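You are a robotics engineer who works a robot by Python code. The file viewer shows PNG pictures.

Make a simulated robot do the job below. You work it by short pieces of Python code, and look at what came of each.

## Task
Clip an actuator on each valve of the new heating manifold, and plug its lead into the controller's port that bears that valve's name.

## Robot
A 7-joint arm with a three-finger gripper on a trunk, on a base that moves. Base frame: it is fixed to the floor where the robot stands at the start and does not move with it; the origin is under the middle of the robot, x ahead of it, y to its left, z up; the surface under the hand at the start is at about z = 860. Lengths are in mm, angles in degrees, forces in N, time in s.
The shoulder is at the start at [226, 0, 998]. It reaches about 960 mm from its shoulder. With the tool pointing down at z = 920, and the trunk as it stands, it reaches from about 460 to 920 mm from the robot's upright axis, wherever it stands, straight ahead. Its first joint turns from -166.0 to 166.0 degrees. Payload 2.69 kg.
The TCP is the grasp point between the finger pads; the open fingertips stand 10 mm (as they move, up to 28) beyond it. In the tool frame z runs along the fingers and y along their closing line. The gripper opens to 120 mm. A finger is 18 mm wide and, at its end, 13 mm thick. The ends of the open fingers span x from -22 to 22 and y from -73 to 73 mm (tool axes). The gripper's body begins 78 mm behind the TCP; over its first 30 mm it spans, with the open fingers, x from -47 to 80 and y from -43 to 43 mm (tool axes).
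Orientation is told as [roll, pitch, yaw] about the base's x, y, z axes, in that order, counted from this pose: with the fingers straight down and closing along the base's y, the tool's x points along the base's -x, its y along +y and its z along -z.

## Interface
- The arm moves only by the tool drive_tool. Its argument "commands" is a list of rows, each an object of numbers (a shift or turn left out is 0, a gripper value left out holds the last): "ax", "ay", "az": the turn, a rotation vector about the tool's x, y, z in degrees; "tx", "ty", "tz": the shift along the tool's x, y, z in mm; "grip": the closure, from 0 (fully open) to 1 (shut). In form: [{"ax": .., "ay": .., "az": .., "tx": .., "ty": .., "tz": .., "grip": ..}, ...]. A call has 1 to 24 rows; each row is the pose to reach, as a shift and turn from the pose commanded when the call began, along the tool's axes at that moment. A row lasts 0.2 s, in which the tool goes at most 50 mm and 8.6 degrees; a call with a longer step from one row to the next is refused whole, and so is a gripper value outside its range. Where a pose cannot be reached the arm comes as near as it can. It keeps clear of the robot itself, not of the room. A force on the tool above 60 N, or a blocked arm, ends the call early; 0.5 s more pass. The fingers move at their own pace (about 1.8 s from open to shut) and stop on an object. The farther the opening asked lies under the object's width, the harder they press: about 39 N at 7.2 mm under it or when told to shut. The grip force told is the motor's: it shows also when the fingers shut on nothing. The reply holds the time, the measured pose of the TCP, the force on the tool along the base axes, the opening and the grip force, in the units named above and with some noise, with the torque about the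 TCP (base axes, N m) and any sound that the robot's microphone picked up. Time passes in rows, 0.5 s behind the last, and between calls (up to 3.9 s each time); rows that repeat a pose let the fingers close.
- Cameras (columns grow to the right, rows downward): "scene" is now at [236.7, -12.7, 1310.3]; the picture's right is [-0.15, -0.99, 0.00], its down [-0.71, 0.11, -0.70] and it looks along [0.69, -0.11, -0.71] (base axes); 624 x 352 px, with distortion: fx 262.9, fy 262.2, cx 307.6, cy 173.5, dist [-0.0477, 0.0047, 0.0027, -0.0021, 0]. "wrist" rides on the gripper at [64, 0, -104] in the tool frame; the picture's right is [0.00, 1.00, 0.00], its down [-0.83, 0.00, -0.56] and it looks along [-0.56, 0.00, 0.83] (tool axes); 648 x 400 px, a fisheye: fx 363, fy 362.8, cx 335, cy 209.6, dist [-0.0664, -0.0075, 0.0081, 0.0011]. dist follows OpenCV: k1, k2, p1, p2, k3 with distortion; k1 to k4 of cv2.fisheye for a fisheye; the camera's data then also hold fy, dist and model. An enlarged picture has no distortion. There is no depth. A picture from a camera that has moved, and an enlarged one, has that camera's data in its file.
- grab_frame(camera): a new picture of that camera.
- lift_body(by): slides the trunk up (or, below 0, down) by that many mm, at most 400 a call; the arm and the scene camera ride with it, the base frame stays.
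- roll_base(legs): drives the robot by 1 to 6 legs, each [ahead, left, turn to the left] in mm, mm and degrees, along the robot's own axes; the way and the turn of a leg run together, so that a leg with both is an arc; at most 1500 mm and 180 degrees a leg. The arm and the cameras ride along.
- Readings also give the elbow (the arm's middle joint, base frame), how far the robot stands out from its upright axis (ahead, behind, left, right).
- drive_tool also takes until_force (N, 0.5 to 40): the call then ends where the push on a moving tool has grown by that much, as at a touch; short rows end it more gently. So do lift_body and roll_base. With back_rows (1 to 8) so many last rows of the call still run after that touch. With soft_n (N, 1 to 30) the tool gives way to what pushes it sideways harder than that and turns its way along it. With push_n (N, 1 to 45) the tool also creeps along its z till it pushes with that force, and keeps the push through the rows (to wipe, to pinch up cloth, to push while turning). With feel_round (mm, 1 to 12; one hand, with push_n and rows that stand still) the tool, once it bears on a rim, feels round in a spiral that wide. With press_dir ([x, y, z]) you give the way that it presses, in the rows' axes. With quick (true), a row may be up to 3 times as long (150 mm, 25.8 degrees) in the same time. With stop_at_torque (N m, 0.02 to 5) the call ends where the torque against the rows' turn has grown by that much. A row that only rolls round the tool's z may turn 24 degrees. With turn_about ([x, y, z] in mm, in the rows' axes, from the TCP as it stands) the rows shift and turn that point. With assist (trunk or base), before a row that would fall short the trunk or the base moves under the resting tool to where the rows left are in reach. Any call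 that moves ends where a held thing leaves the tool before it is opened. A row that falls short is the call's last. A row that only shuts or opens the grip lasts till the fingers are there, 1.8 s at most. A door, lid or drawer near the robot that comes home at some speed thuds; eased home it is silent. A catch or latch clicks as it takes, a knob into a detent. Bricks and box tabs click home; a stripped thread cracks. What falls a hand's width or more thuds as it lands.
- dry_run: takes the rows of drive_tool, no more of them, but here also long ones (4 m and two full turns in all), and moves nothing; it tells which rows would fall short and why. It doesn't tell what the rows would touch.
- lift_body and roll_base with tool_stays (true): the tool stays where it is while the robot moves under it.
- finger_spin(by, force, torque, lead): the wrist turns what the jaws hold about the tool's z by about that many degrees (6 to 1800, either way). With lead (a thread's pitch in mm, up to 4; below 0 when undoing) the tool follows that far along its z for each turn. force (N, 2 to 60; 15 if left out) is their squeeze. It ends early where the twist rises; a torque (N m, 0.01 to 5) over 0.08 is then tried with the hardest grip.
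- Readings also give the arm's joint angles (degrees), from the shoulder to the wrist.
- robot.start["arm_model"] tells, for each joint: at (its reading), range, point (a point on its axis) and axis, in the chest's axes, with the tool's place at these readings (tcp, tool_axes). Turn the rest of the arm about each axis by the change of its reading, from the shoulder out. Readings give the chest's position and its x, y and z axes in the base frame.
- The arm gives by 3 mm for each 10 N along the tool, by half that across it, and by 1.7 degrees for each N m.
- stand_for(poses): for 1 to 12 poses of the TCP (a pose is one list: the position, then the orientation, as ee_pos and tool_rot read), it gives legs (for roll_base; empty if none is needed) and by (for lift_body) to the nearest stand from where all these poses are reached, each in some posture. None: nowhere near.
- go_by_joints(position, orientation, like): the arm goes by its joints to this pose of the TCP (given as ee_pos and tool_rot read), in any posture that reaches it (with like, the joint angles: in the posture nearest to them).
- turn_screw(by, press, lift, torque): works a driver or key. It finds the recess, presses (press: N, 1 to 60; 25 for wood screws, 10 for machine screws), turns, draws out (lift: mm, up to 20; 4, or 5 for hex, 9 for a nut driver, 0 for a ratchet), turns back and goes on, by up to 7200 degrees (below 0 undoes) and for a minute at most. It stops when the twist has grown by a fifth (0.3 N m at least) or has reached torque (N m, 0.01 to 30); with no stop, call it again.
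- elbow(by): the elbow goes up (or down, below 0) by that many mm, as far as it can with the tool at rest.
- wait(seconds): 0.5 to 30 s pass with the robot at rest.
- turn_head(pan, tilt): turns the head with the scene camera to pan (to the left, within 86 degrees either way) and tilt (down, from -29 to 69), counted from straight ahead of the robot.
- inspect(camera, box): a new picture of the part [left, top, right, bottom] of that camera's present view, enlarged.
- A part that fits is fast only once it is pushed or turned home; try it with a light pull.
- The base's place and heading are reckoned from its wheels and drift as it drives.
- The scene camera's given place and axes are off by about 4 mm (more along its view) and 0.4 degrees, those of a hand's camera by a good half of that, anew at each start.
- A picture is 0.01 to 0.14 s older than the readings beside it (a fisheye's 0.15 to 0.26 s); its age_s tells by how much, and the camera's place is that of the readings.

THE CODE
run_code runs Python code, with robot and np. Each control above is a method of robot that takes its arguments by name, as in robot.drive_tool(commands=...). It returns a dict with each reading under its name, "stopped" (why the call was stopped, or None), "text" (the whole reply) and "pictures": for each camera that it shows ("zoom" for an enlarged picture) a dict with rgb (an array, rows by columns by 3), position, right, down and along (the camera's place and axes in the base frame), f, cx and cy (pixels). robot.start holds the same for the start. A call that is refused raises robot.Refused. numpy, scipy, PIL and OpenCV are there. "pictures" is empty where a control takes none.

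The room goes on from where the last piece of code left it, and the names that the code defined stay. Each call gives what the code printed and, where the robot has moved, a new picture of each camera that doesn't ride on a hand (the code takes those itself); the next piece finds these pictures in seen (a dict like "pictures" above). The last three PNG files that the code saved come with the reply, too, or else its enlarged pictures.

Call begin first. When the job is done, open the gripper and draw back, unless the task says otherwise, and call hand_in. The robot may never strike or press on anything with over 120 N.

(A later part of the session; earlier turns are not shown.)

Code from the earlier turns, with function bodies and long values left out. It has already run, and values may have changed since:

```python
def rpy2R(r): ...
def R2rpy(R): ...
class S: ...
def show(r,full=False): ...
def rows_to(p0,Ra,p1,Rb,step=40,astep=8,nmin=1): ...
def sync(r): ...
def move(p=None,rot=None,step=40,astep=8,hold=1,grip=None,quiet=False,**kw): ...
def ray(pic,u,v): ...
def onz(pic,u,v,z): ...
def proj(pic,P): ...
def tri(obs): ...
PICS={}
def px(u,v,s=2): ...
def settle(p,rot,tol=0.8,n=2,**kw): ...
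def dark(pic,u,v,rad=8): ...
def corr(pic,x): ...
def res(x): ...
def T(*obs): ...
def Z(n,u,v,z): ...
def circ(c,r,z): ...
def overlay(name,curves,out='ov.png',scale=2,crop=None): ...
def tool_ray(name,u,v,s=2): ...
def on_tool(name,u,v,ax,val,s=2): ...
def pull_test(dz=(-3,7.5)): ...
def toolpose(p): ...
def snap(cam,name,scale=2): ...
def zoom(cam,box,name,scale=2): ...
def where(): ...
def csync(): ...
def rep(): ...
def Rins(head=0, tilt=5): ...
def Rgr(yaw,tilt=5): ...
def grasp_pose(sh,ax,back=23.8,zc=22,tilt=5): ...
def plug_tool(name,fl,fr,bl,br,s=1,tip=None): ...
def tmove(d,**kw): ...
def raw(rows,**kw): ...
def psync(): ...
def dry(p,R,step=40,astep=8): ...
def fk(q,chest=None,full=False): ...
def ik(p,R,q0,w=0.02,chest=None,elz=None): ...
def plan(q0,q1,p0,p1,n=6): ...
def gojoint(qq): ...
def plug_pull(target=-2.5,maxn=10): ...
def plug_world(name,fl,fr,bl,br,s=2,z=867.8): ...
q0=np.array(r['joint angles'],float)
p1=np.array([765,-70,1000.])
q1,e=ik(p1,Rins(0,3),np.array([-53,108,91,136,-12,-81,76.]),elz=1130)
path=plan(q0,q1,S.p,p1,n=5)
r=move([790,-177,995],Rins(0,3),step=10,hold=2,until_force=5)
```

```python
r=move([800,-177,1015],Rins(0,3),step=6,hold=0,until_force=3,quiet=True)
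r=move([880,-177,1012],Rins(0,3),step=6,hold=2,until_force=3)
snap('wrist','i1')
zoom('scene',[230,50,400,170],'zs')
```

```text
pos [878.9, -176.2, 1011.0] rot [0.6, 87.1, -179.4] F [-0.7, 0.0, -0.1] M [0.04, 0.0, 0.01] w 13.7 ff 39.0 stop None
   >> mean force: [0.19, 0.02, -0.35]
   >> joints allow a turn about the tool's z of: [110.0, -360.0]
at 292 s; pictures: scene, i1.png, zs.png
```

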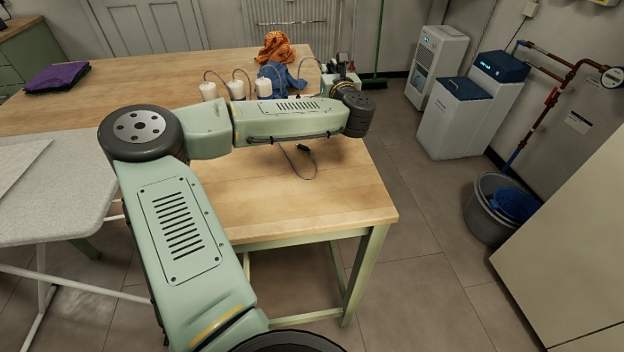

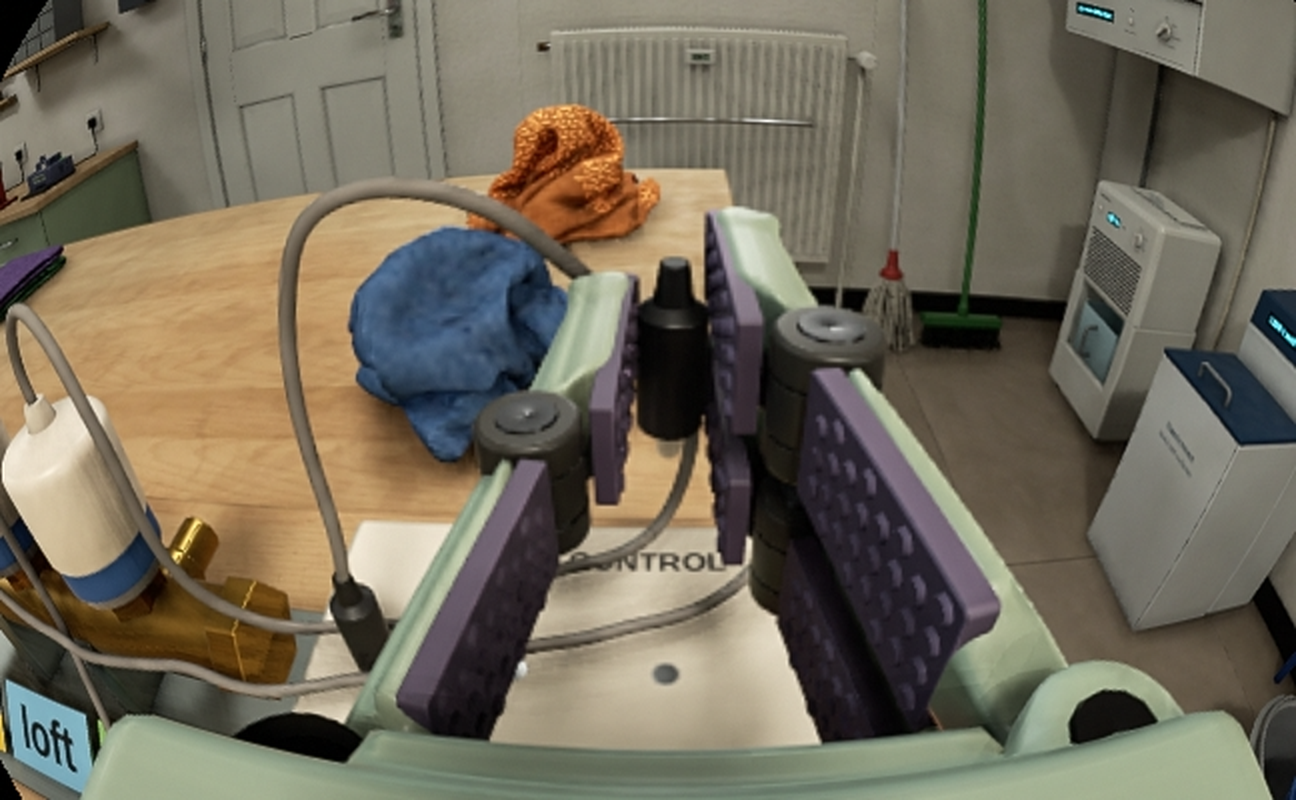

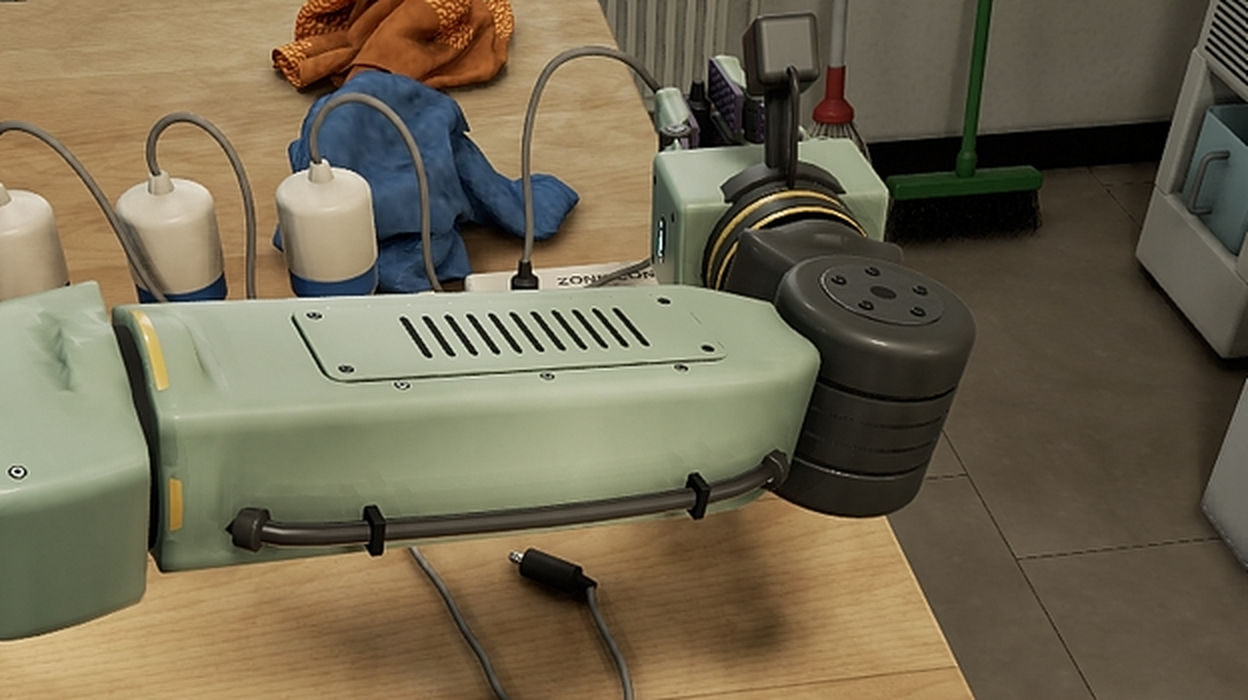

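```python
r=move([905,-182,1005],Rins(0,3),step=4,hold=0,until_force=3,quiet=True)
r=move([905,-182,968],Rins(0,3),step=4,hold=2,until_force=3)
snap('wrist','i1')
r=move([862,-177,962],Rins(0,3),step=4,hold=2,until_force=3)
snap('wrist','i2')
zoom('scene',[230,50,400,170],'zs')
```

```text
pos [905.0, -181.9, 969.1] rot [-0.7, 86.6, 179.2] F [-0.2, -0.8, 0.0] M [-0.02, 0.01, -0.03] w 13.7 ff 38.6 stop None
   >> mean force: [0.21, 0.1, -0.56]
   >> joints allow a turn about the tool's z of: [120.0, -360.0]
pos [861.8, -177.1, 961.5] rot [-0.7, 86.6, 179.2] F [0.0, 0.6, 0.3] M [-0.02, 0.01, -0.01] w 13.7 ff 38.8 stop None
   >> mean force: [-0.02, -0.11, 0.05]
   >> joints allow a turn about the tool's z of: [120.0, -360.0]
at 299 s; pictures: scene, i1.png, i2.png, zs.png
```

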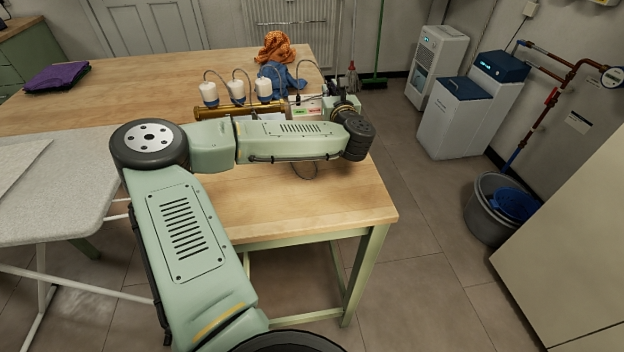

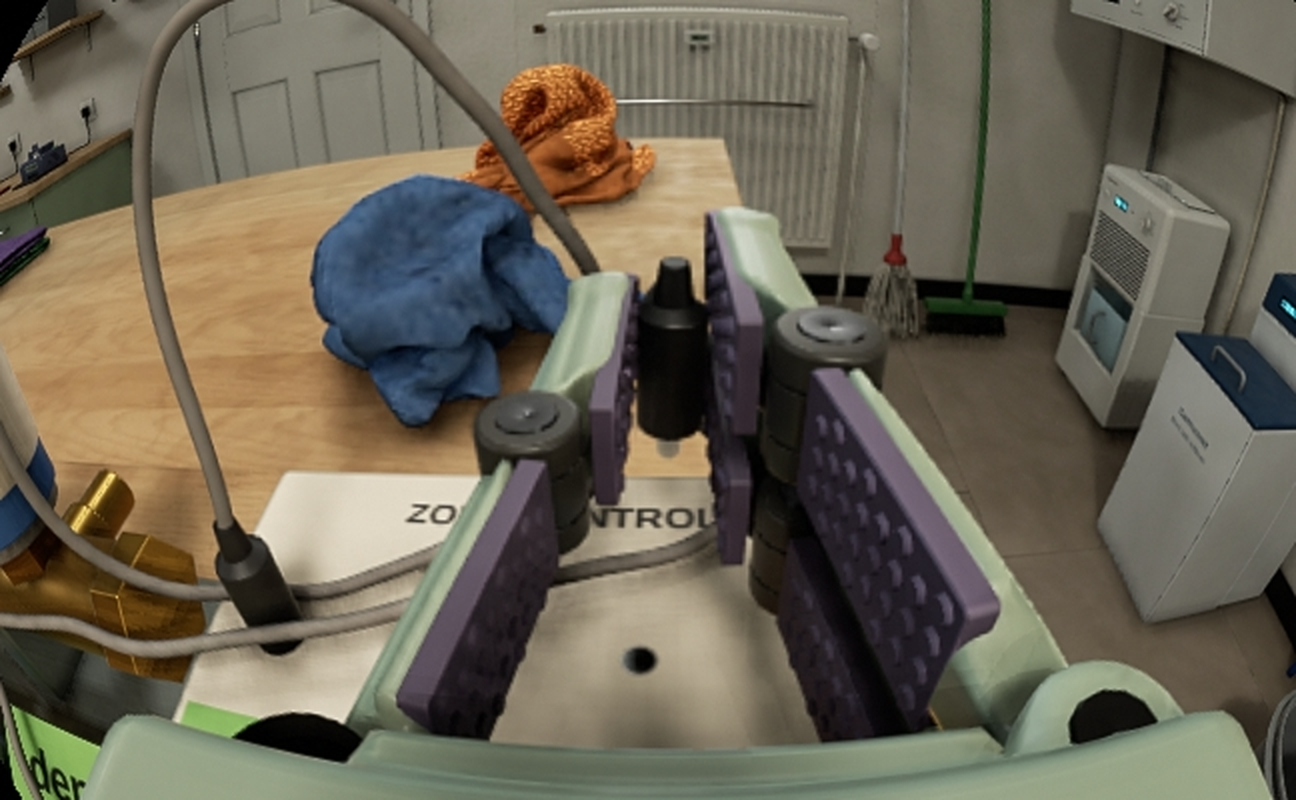

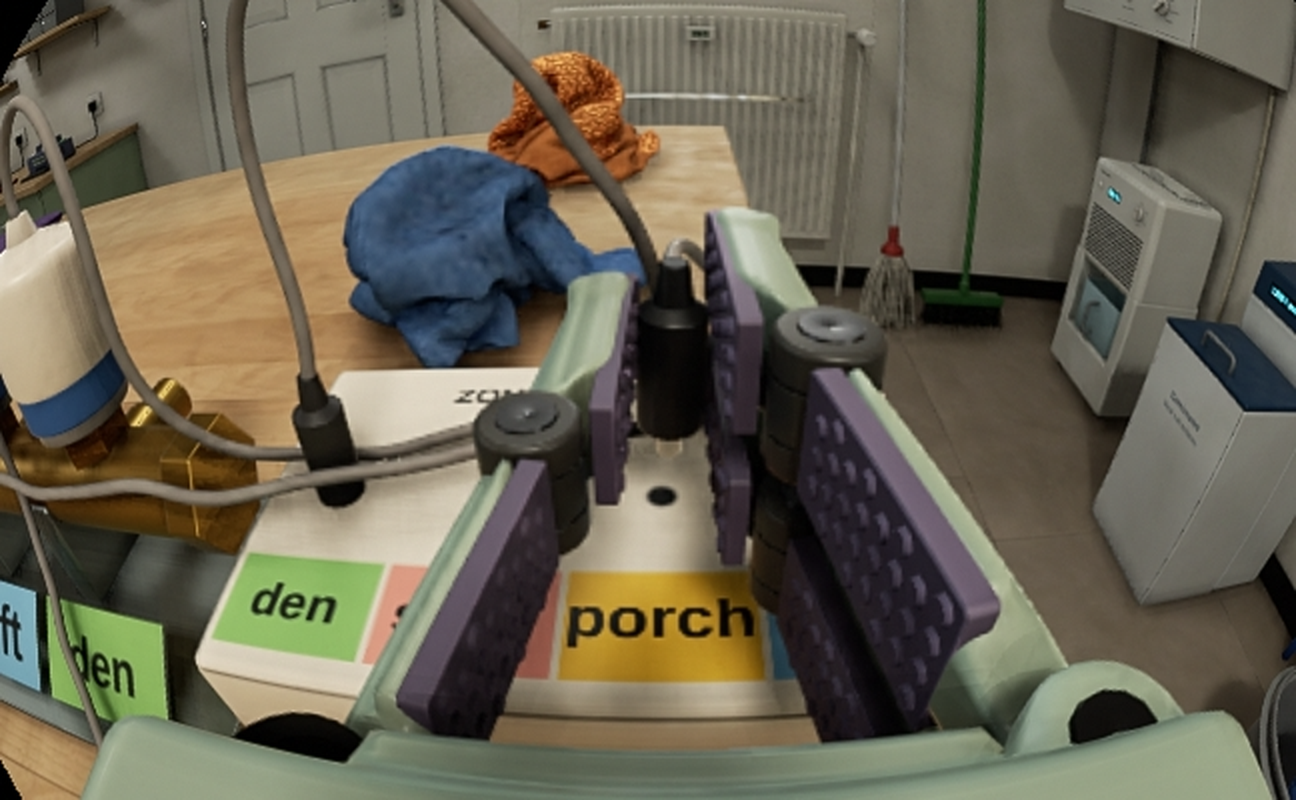

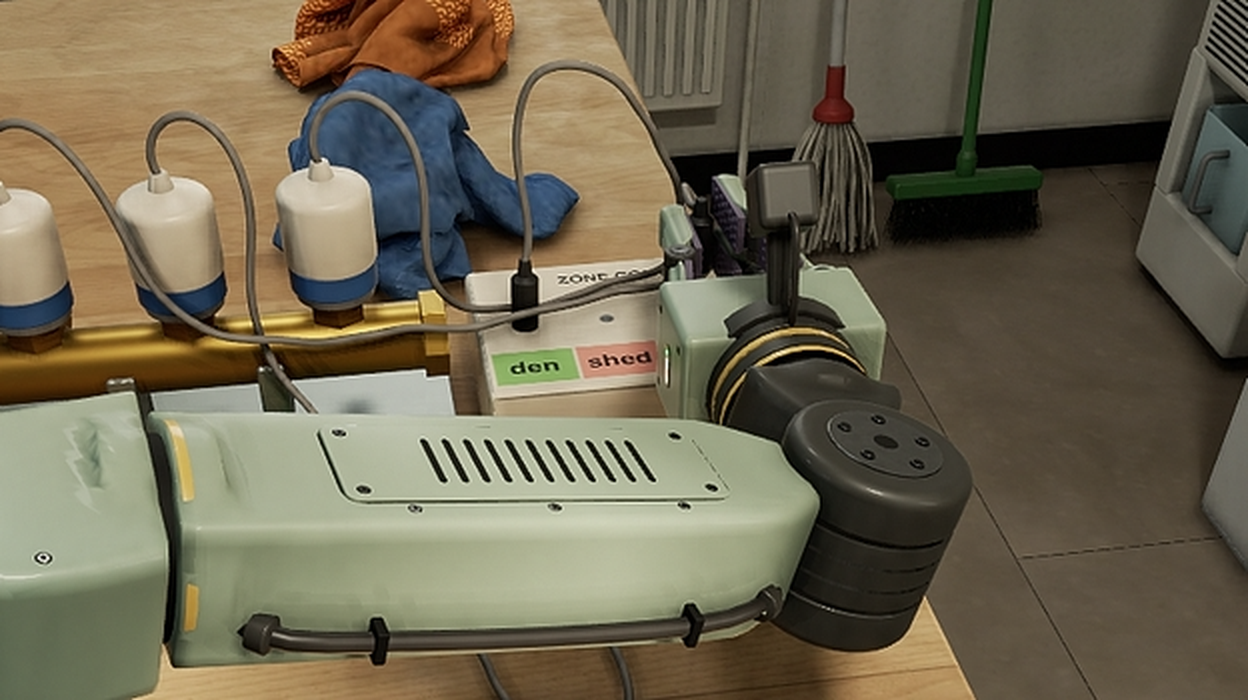

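```python
np.set_printoptions(precision=2,suppress=True)
print(Z('i2',661,496,910.5))
r=move([865.5,-175.3,947],Rins(0,3),step=2,hold=3,until_force=3); rep()
zoom('wrist',[290,180,380,270],'i6z',2)
```

```text
[ 888.14 -174.71  910.5 ]
pos [866.1, -175.7, 946.9] rot [-0.7, 86.5, 179.5] F [-0.1, 0.6, -0.3] M [0.0, -0.01, 0.0] w 13.7 ff 38.6 stop None
   >> mean force: [0.13, -0.18, -0.33]
   >> joints allow a turn about the tool's z of: [120.0, -360.0]
cmd [ 865.5 -175.3  947. ] [  0.  87. 180.] cam [ 864.76 -175.2   947.15] [   2.52   86.71 -177.44] read [866.1, -175.7, 946.9] [-0.7, 86.5, 179.5]
at 302 s; pictures: scene, i6z.png
```

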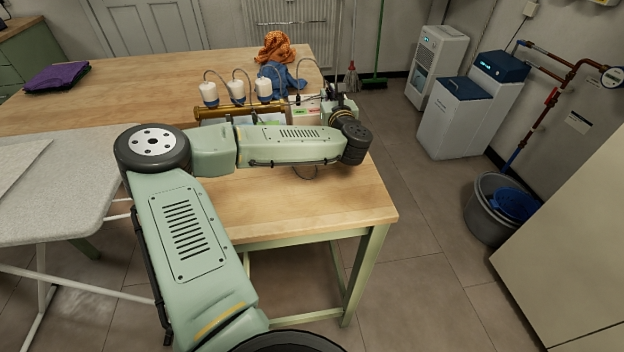

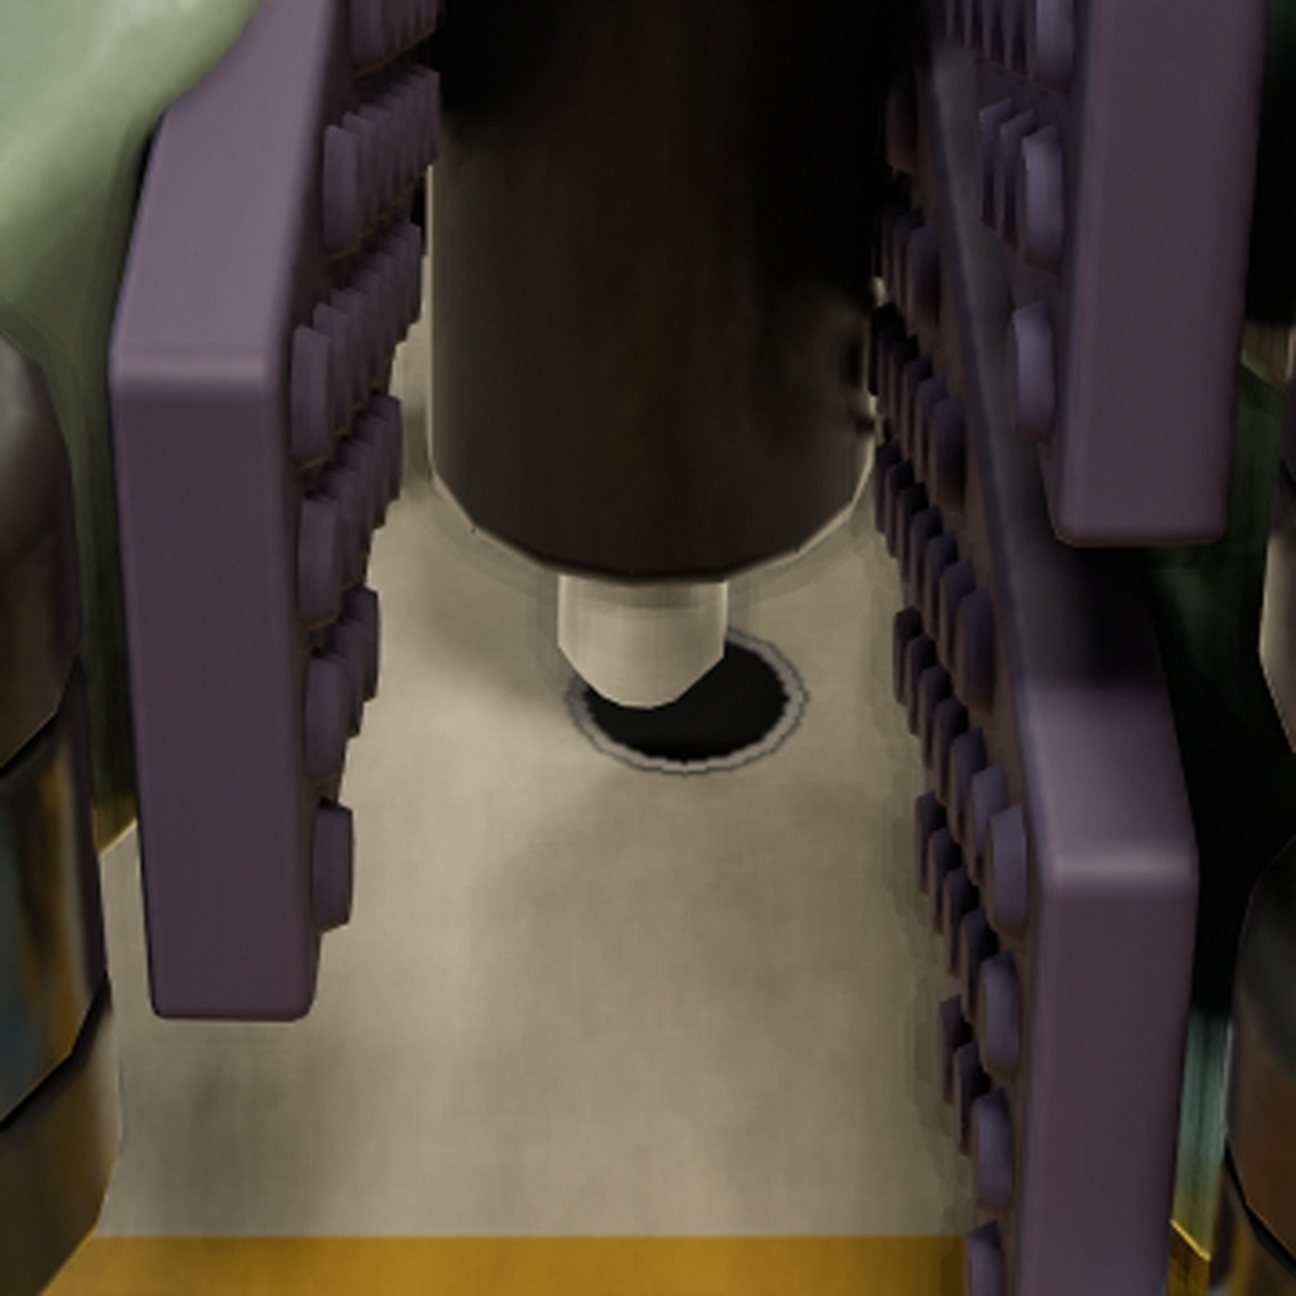

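```python
r=move(S.p+[2.4,-1.4,-2.2],step=1,hold=3,until_force=3); rep()
zoom('wrist',[290,180,380,270],'i6z',1)
```

```text
pos [865.7, -175.7, 943.9] rot [-0.6, 86.5, 179.5] F [0.4, -0.3, -0.2] M [-0.01, 0.0, -0.03] w 13.7 ff 38.9 stop None
   >> mean force: [-0.09, -0.17, 0.16]
   >> joints allow a turn about the tool's z of: [120.0, -360.0]
cmd [ 867.9 -176.7  944.8] [  0.  87. 180.] cam [ 867.99 -176.97  944.45] [   2.7    86.49 -177.17] read [865.7, -175.7, 943.9] [-0.6, 86.5, 179.5]
at 303 s; pictures: scene, i6z.png
```

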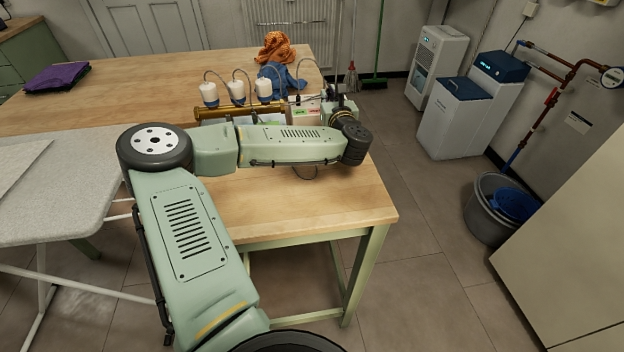

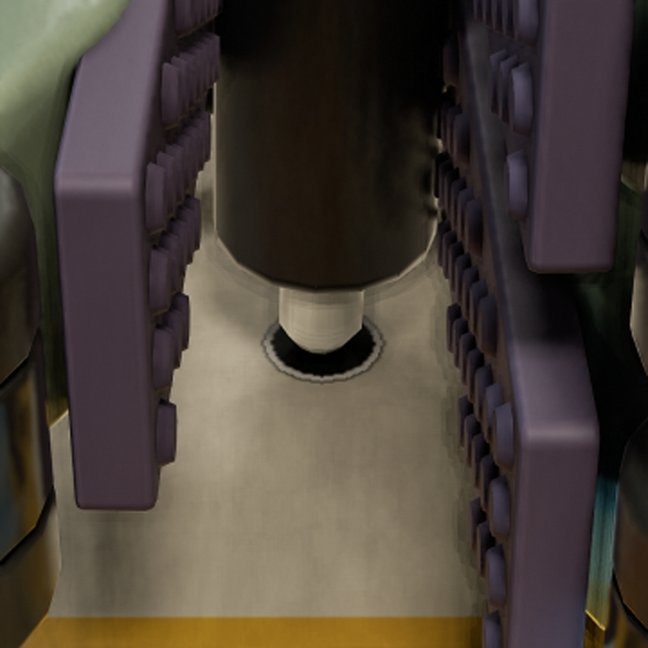

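```python
r=move(S.p+[0.7,0,0],step=1,hold=1,quiet=True)
r=move(S.p+[0,0,-6],step=0.5,hold=2,until_force=6); rep()
zoom('wrist',[290,180,380,270],'i6z',1)
```

```text
pos [867.0, -175.8, 941.0] rot [0.0, 87.0, 180.0] F [0.8, -0.1, 4.1] M [0.0, -0.11, -0.02] w 13.7 ff 39.0 stop None
   >> mean force: [0.15, -0.12, 4.71]
   >> joints allow a turn about the tool's z of: [120.0, -330.0]
cmd [ 868.6 -176.7  938.8] [  0.  87. 180.] cam [ 867.69 -176.11  940.53] [   5.53   86.97 -174.34] read [867.0, -175.8, 941.0] [0.0, 87.0, 180.0]
at 307 s; pictures: scene, i6z.png
```

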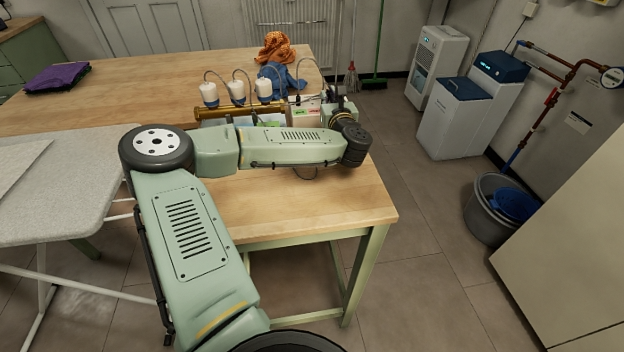

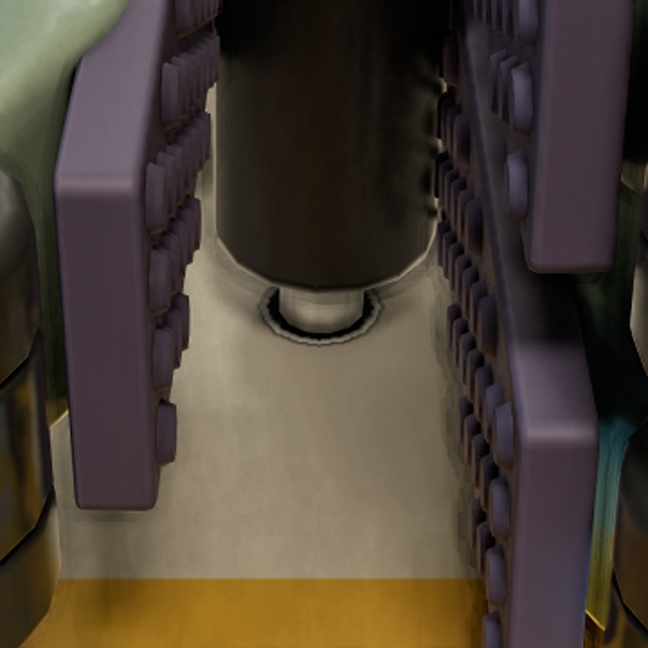

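```python
r=move(S.p+[0,0,-10],step=0.6,hold=2,until_force=14); rep()
zoom('wrist',[290,180,380,270],'i6z',1)
if 'snap' in r['text']:
    r=move(S.p+[0,0,3.5],step=0.8,hold=3)
    f=plug_pull()
    zoom('wrist',[290,180,380,270],'i7z',1)
```

```text
pos [867.7, -176.2, 933.4] rot [-1.9, 87.4, 178.4] F [-1.4, 1.3, 10.1] M [0.03, -0.17, -0.02] w 13.7 ff 39.1 stop None
   >> mean force: [-2.72, 1.48, 10.22]
   >> joints allow a turn about the tool's z of: [120.0, -330.0]
   >> heard: snap
cmd [ 868.6 -176.7  928.8] [  0.  87. 180.] cam [ 867.2  -176.36  935.16] [   3.52   87.4  -176.41] read [867.7, -176.2, 933.4] [-1.9, 87.4, 178.4]
pos [867.9, -176.1, 933.5] rot [-0.3, 87.1, 179.7] F [0.7, 0.4, 5.2] M [0.02, -0.13, 0.04] w 13.7 ff 38.8 stop None
   >> mean force: [0.11, 0.41, 5.5]
   >> joints allow a turn about the tool's z of: [120.0, -330.0]
[867.9, -176.1, 933.5] [0.35, -0.4, 3.68] []
[868.0, -176.1, 933.6] [0.37, -0.29, 2.55] []
[868.1, -176.1, 933.6] [0.13, -0.46, 0.67] []
[868.1, -176.2, 933.6] [-0.08, 1.97, -0.12] []
[868.1, -176.1, 933.7] [-0.19, 1.29, -2.62] []
at 318 s; pictures: scene, i6z.png, i7z.png
```

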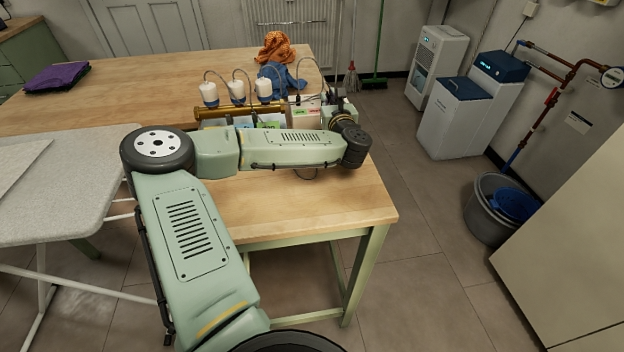

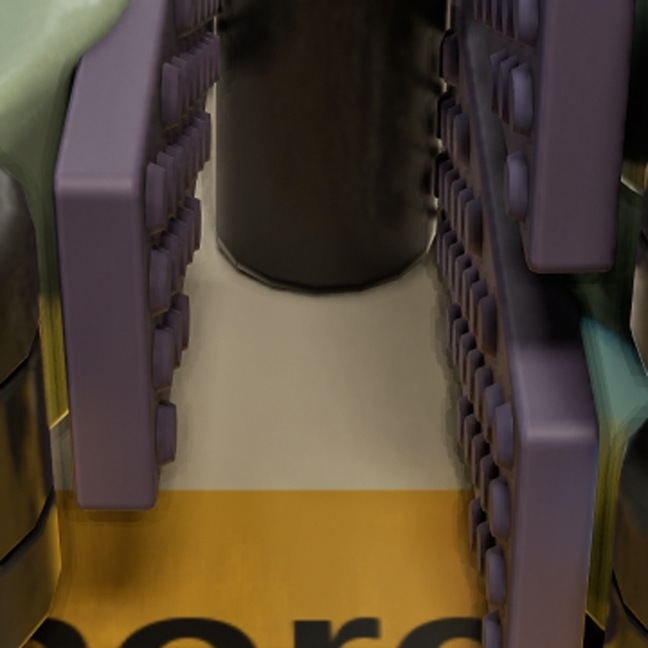

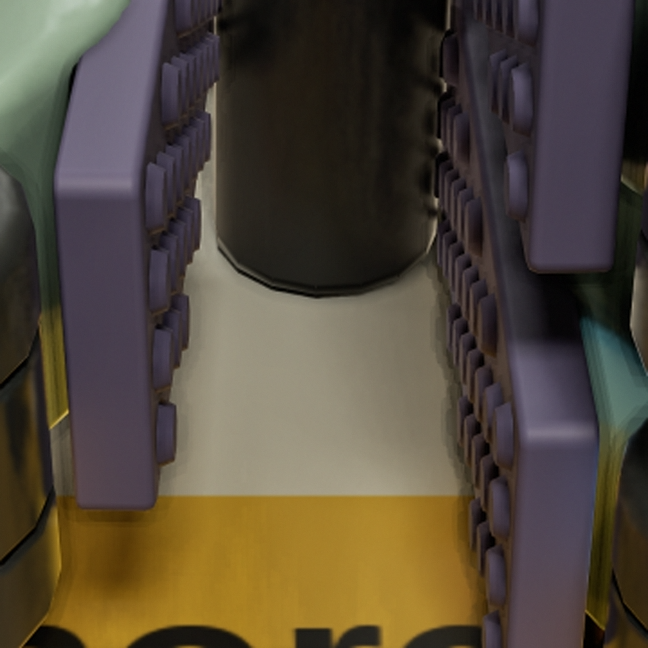

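```python
r=move(S.p+[0,0,-4],step=0.8,hold=3)
r=move(S.p+[0,0,2.3],step=0.8,hold=2)
r=move(grip=0.82,hold=4)
snap('wrist','i6')
r=move(S.p+[-20,0,4],step=4,hold=1,until_force=4)
if not r['stopped']: r=move(S.p+[-60,0,25],step=8,hold=2,until_force=4)
snap('wrist','i7')
zoom('scene',[230,50,400,170],'zs')
```

```text
pos [867.9, -176.3, 933.6] rot [-2.7, 86.9, 177.6] F [0.3, 3.4, 1.8] M [0.07, -0.1, 0.06] w 13.7 ff 39.0 stop None
   >> mean force: [-0.33, 3.23, 2.27]
   >> joints allow a turn about the tool's z of: [120.0, -330.0]
pos [868.1, -176.3, 933.7] rot [-2.7, 86.7, 177.6] F [-0.3, 2.5, -1.6] M [0.1, 0.0, 0.07] w 13.7 ff 39.0 stop None
   >> mean force: [-0.92, 2.98, -0.7]
   >> joints allow a turn about the tool's z of: [120.0, -330.0]
pos [867.9, -176.7, 933.3] rot [-2.5, 86.6, 177.2] F [-0.2, 0.6, 0.2] M [-0.03, 0.02, 0.01] w 21.1 ff 0.1 stop None
   >> mean force: [-0.04, 0.13, -0.32]
   >> joints allow a turn about the tool's z of: [120.0, -330.0]
pos [847.4, -176.7, 936.6] rot [-2.6, 86.6, 177.1] F [0.6, 0.4, -0.7] M [0.02, -0.03, 0.04] w 21.1 ff 0.1 stop None
   >> joints allow a turn about the tool's z of: [120.0, -330.0]
pos [787.5, -175.8, 962.7] rot [-2.6, 86.6, 177.2] F [0.6, 0.2, -1.0] M [0.01, 0.0, 0.04] w 21.1 ff 0.1 stop None
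   >> mean force: [-0.05, 0.47, 0.12]
   >> joints allow a turn about the tool's z of: [110.0, -330.0]
at 327 s; pictures: scene, i6.png, i7.png, zs.png
```

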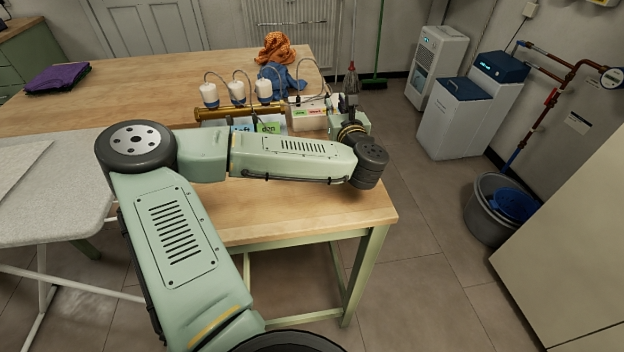

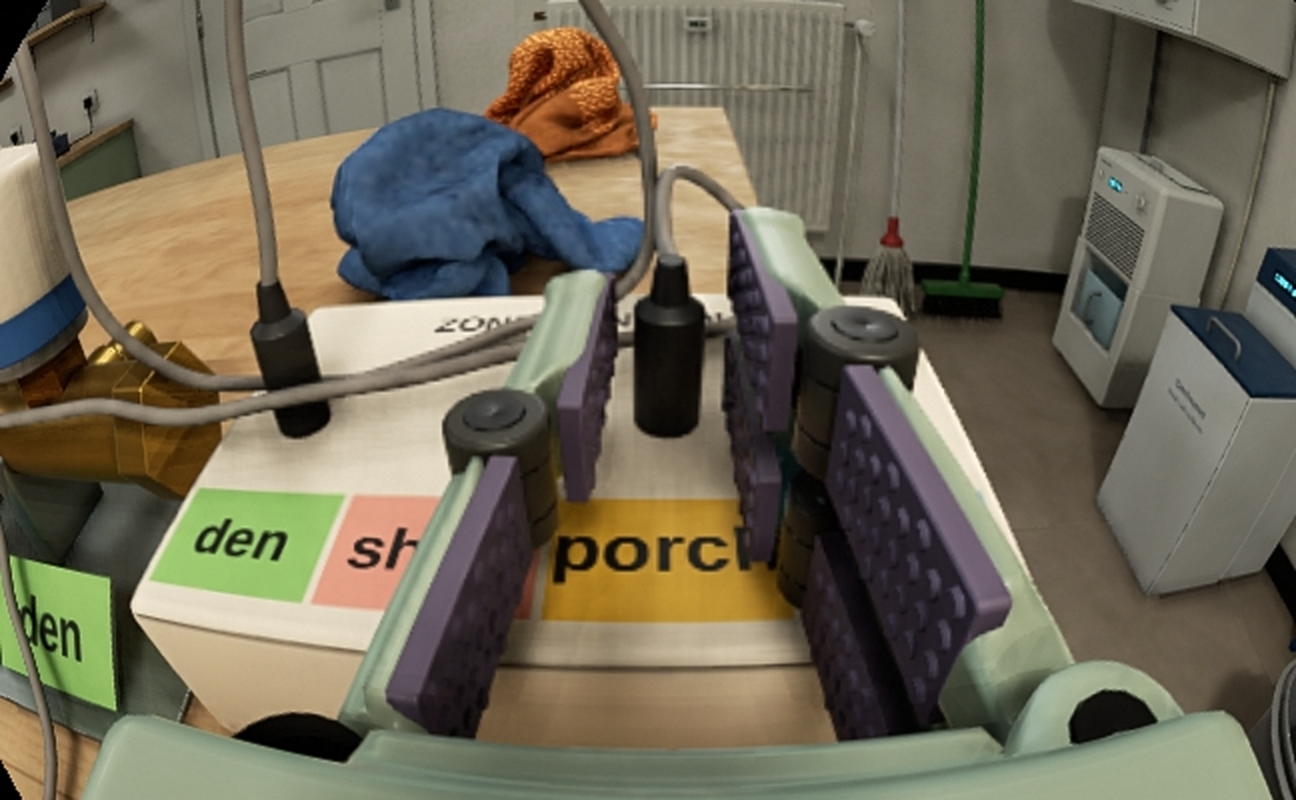

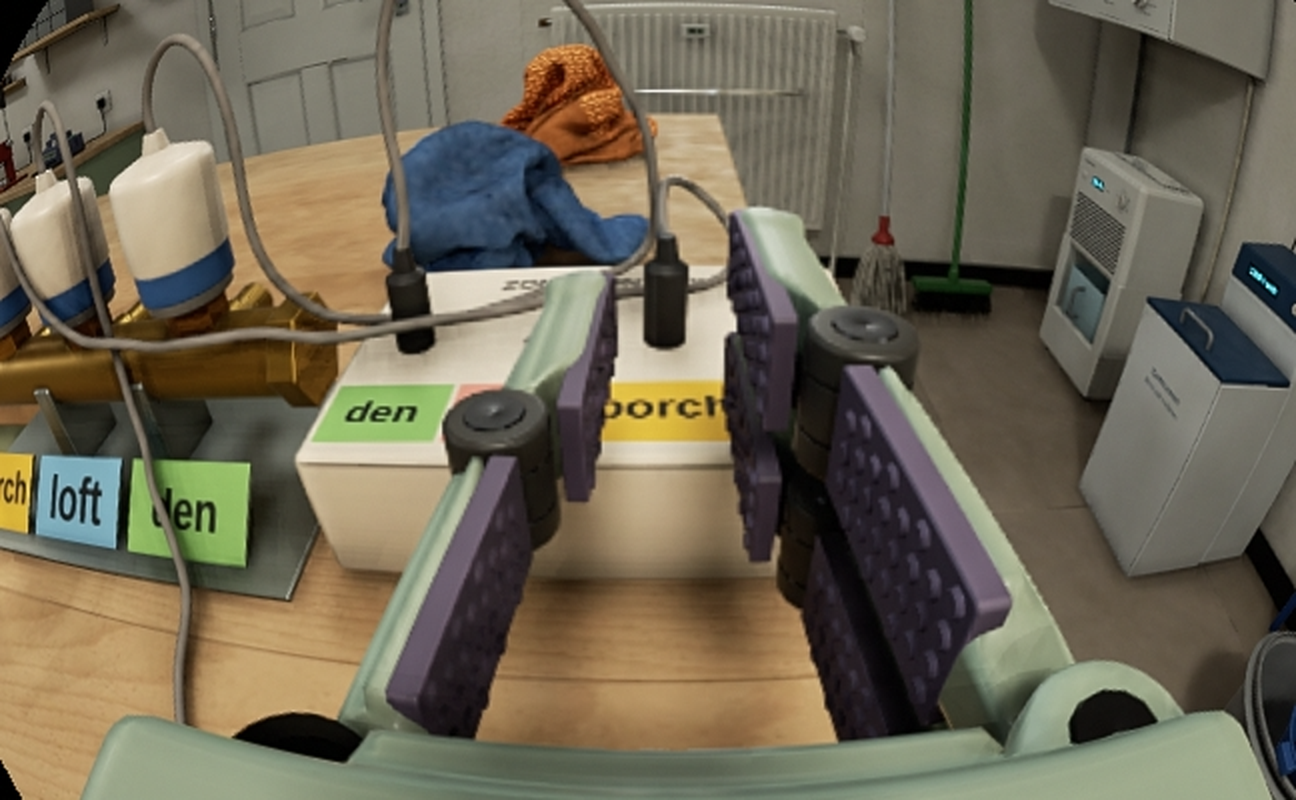

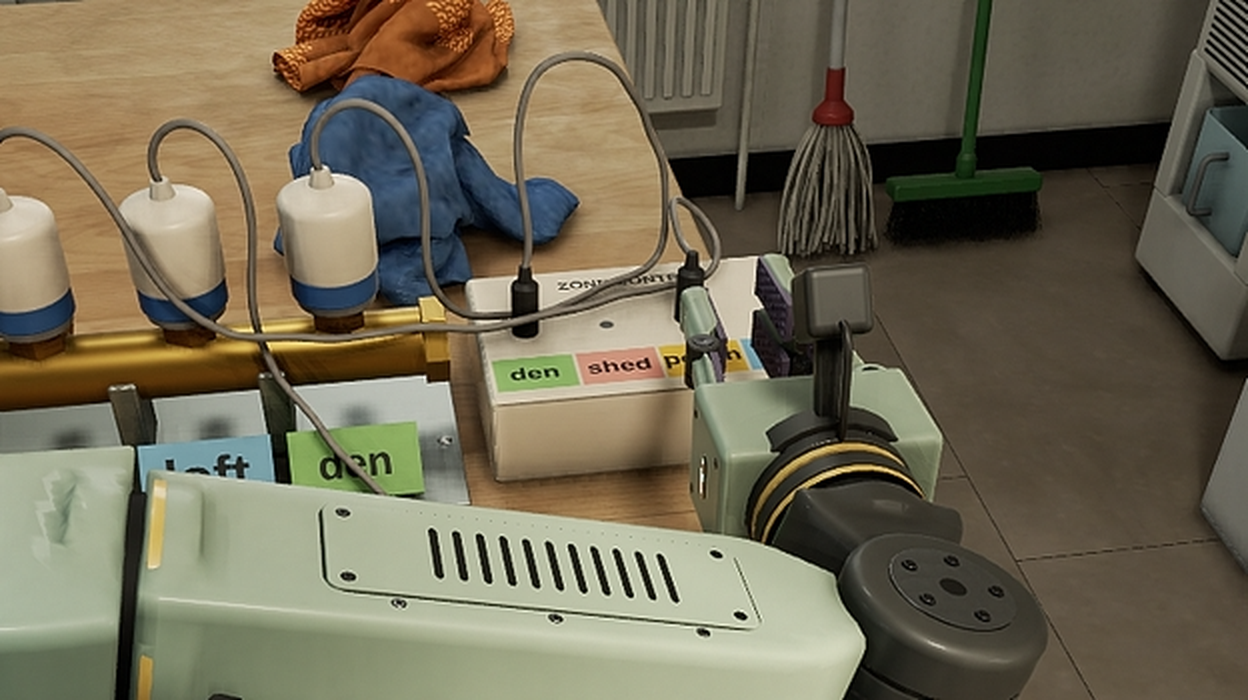

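```python
np.set_printoptions(precision=1,suppress=True)
r=move([765,-140,1020],Rins(0,3),step=15,hold=1,quiet=True)
q0=np.array(r['joint angles'],float); print(q0)
pB=np.array([738,-95,1010.])
q1,e=ik(pB,Rgr(52,3),np.array([-35,112,80,80,70,103,75.]),elz=1140); print(q1,e)
path=plan(q0,q1,S.p,pB,n=6)
for qq in path:
    p,R,pts=fk(qq,full=True); print(qq,p,'z',R[:,2],'x',R[:,0],'wrist',pts[5],'elb',pts[3])
```

```text
[-43.9 106.2  90.6 133.  -14.4 -86.9  78.9]
[-33.7 111.9  76.8  82.5  72.3 105.8  74.6] 0.0005687803536275416
[-59.5 106.6  93.  135.6   0.  -54.8  78.2] [ 760.5 -132.5 1018.3] z [ 0.9 -0.4 -0. ] x [-0.  -0.1  1. ] wrist [ 540.6  -48.6 1019.1] elb [ 413.2  280.2 1099.4]
[-68.8 107.4  93.  130.   14.5 -22.7  77.5] [ 756.  -125.  1016.7] z [ 0.8 -0.6 -0. ] x [-0.1 -0.2  1. ] wrist [ 573.6   23.3 1027.9] elb [ 364.6  308.5 1104.1]
[-70.6 108.8  88.7 119.4  28.9   9.4  76.8] [ 751.5 -117.5 1015. ] z [ 0.6 -0.8 -0.3] x [-0.3 -0.5  0.8] wrist [ 619.4   67.8 1074.9] elb [ 353.7  310.  1114.9]
[-64.6 111.7  82.2 107.   43.4  41.6  76.1] [ 747.  -110.  1013.3] z [ 0.4 -0.7 -0.6] x [-0.5 -0.7  0.6] wrist [ 662.9   58.8 1154.2] elb [ 381.9  285.8 1136. ]
[-51.2 114.9  78.3  95.2  57.8  73.7  75.3] [ 742.5 -102.5 1011.7] z [ 0.2 -0.4 -0.9] x [-0.6 -0.8  0.2] wrist [ 695.3  -13.1 1224.2] elb [ 437.1  230.9 1156.3]
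[-33.7 111.9  76.8  82.5  72.3 105.8  74.6] [ 738.  -95. 1010.] z [ 0.  0. -1.] x [-0.6 -0.8 -0.1] wrist [ 730.4 -104.7 1245.1] elb [ 502.   155.3 1140. ]
at 329 s; pictures: scene
```

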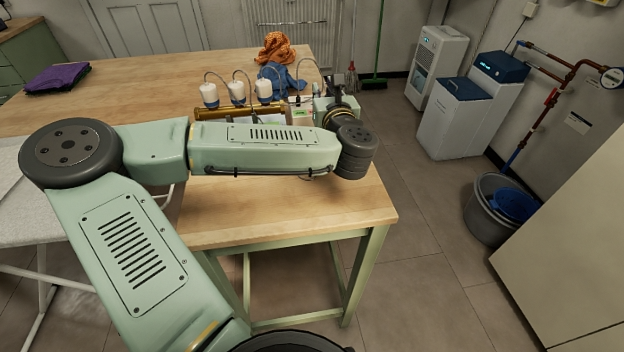

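```python
for qq in path:
    r=gojoint(qq)
    if r['stopped'] or np.abs(np.array(r['joint angles'])-qq).max()>25: print('off plan'); break
psync()
r=move([740,-93,930],Rgr(52,3),step=12,hold=3,until_force=5)
snap('wrist','p1')
zoom('wrist',[260,50,420,210],'p1z',2)
```

```text
[760.4, -132.4, 1018.1] [-59.4, 105.7, 92.6, 135.7, -0.3, -54.8, 79.4] [-0.3, -0.4, 0.0] 21.1 None
[755.9, -125.3, 1017.1] [-68.8, 107.1, 92.7, 130.0, 14.0, -22.4, 78.1] [0.3, -0.1, 0.6] 21.1 None
[752.8, -116.8, 1014.5] [-70.4, 108.7, 88.6, 119.0, 29.1, 9.8, 76.7] [-0.2, 0.4, 0.7] 21.1 None
[746.2, -111.3, 1012.9] [-64.4, 111.2, 81.4, 107.1, 44.2, 42.3, 75.0] [0.8, -0.1, -0.6] 21.1 None
[741.5, -102.1, 1009.0] [-50.2, 111.5, 75.5, 95.3, 61.5, 76.6, 73.4] [0.0, -0.5, 0.8] 21.1 None
[740.1, -94.4, 1006.2] [-33.5, 112.0, 77.1, 82.5, 72.3, 105.7, 74.6] [-0.3, 0.4, -1.1] 21.1 None
pos [738.8, -93.9, 929.8] rot [0.1, -3.1, 51.7] F [0.1, 0.3, -0.2] M [-0.02, 0.0, 0.05] w 21.1 ff 0.1 stop None
   >> mean force: [-0.32, -0.49, 0.1]
   >> joints allow a turn about the tool's z of: [100.0, -250.0]
at 341 s; pictures: scene, p1.png, p1z.png
```

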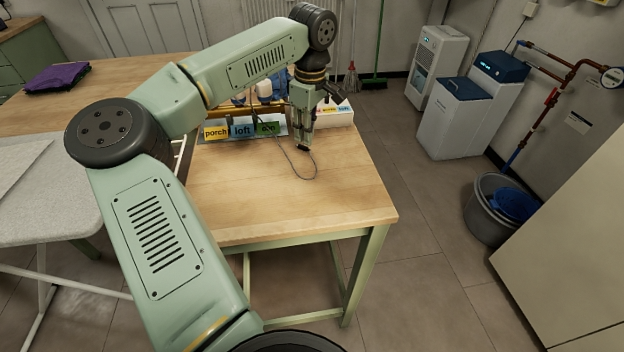

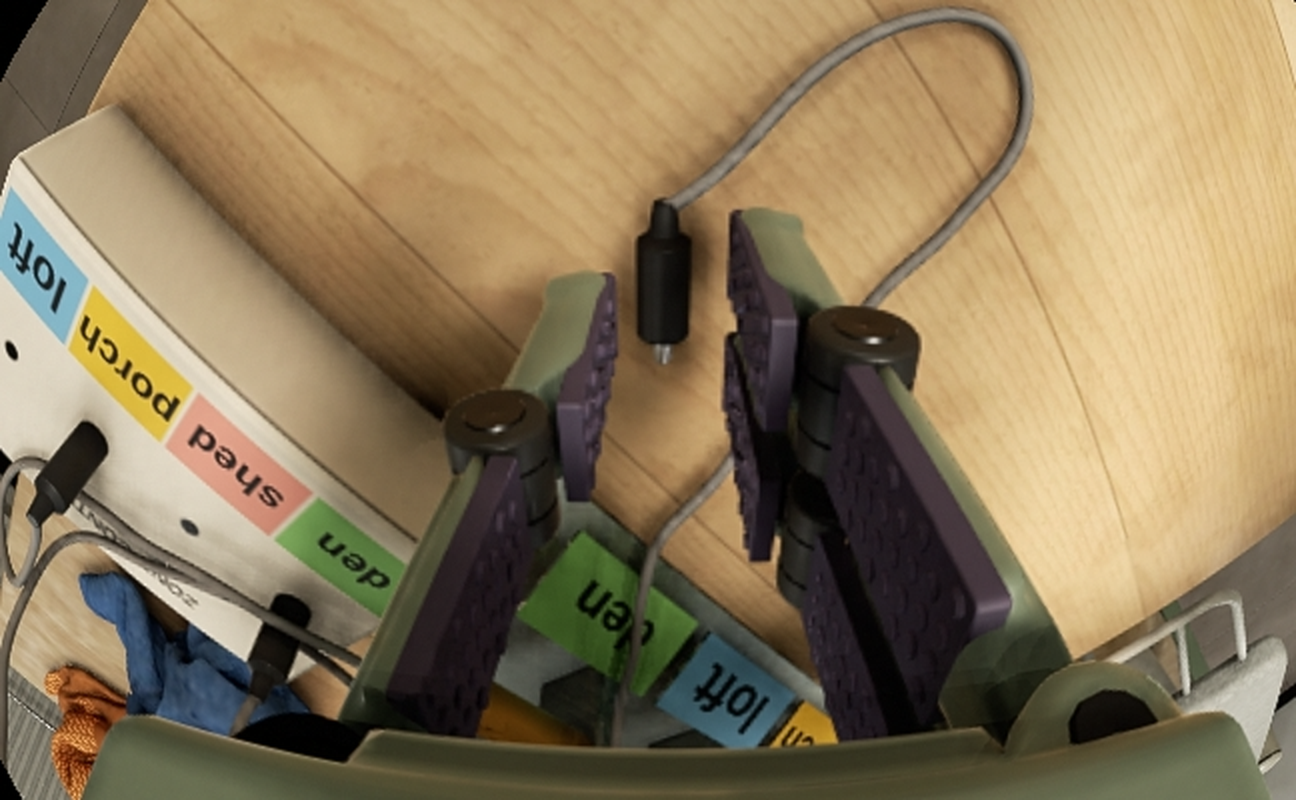

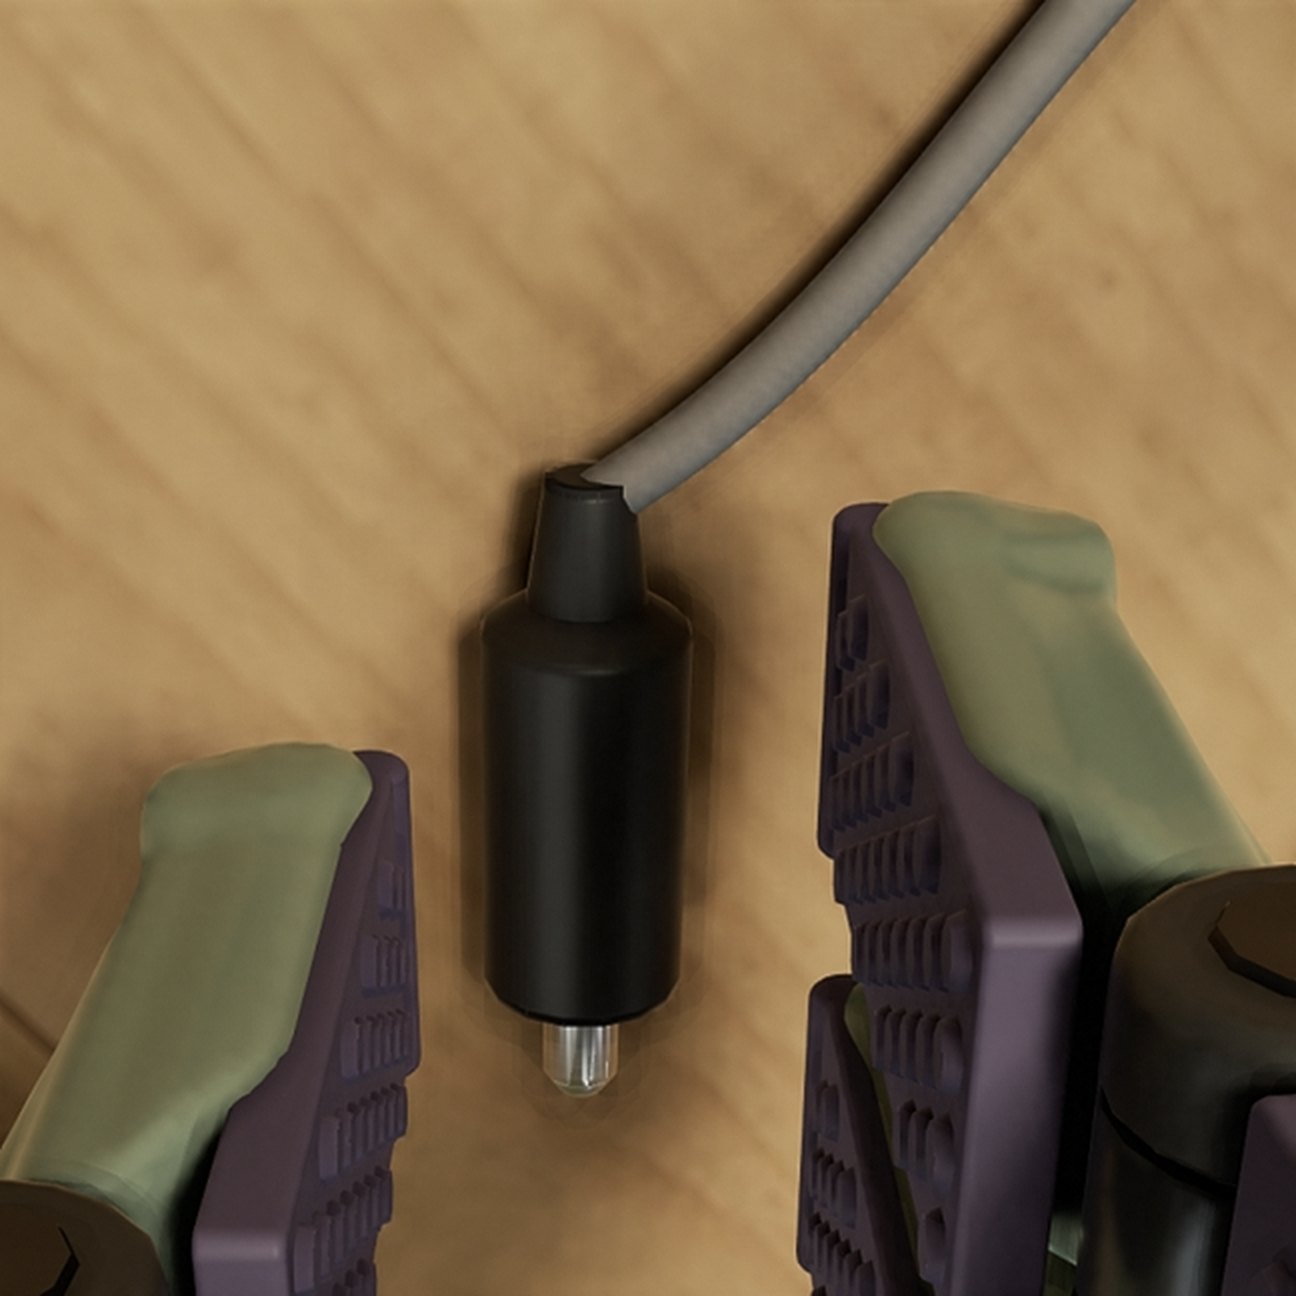

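```python
np.set_printoptions(precision=2,suppress=True)
sh,ax=plug_world('p1z',(485,974),(680,974),(483,632),(692,632))
gp,gR=grasp_pose(sh,ax,back=23.8,zc=22,tilt=3); print(gp)
S.p,S.R=PICS['p1z']['tp'].copy(),PICS['p1z']['tR'].copy()
move(grip=0.7,hold=2,quiet=True)
r=move(gp+[0,0,14],gR,step=6,hold=3,until_force=4); rep()
zoom('wrist',[270,80,410,220],'p2z',1)
```

```text
sh [755.9  -73.98 867.8 ] yaw 51.08246829381137 len 25.75468573296294 dia 13.924073707072973 13.68972901088979 in tool [-23.18  -1.64  64.81] [-1.   -0.02  0.06]
[740.22 -93.4  889.77]
pos [739.9, -93.0, 903.1] rot [0.1, -2.8, 50.8] F [-0.9, -0.8, 0.5] M [-0.01, 0.0, 0.01] w 36.5 ff 0.0 stop None
   >> mean force: [-0.19, -0.03, 0.03]
   >> joints allow a turn about the tool's z of: [100.0, -250.0]
cmd [740.22 -93.4  903.77] [-0.   -3.   51.08] cam [740.46 -92.99 903.83] [ 0.13 -2.87 51.07] read [739.9, -93.0, 903.1] [0.1, -2.8, 50.8]
at 344 s; pictures: scene, p2z.png
```

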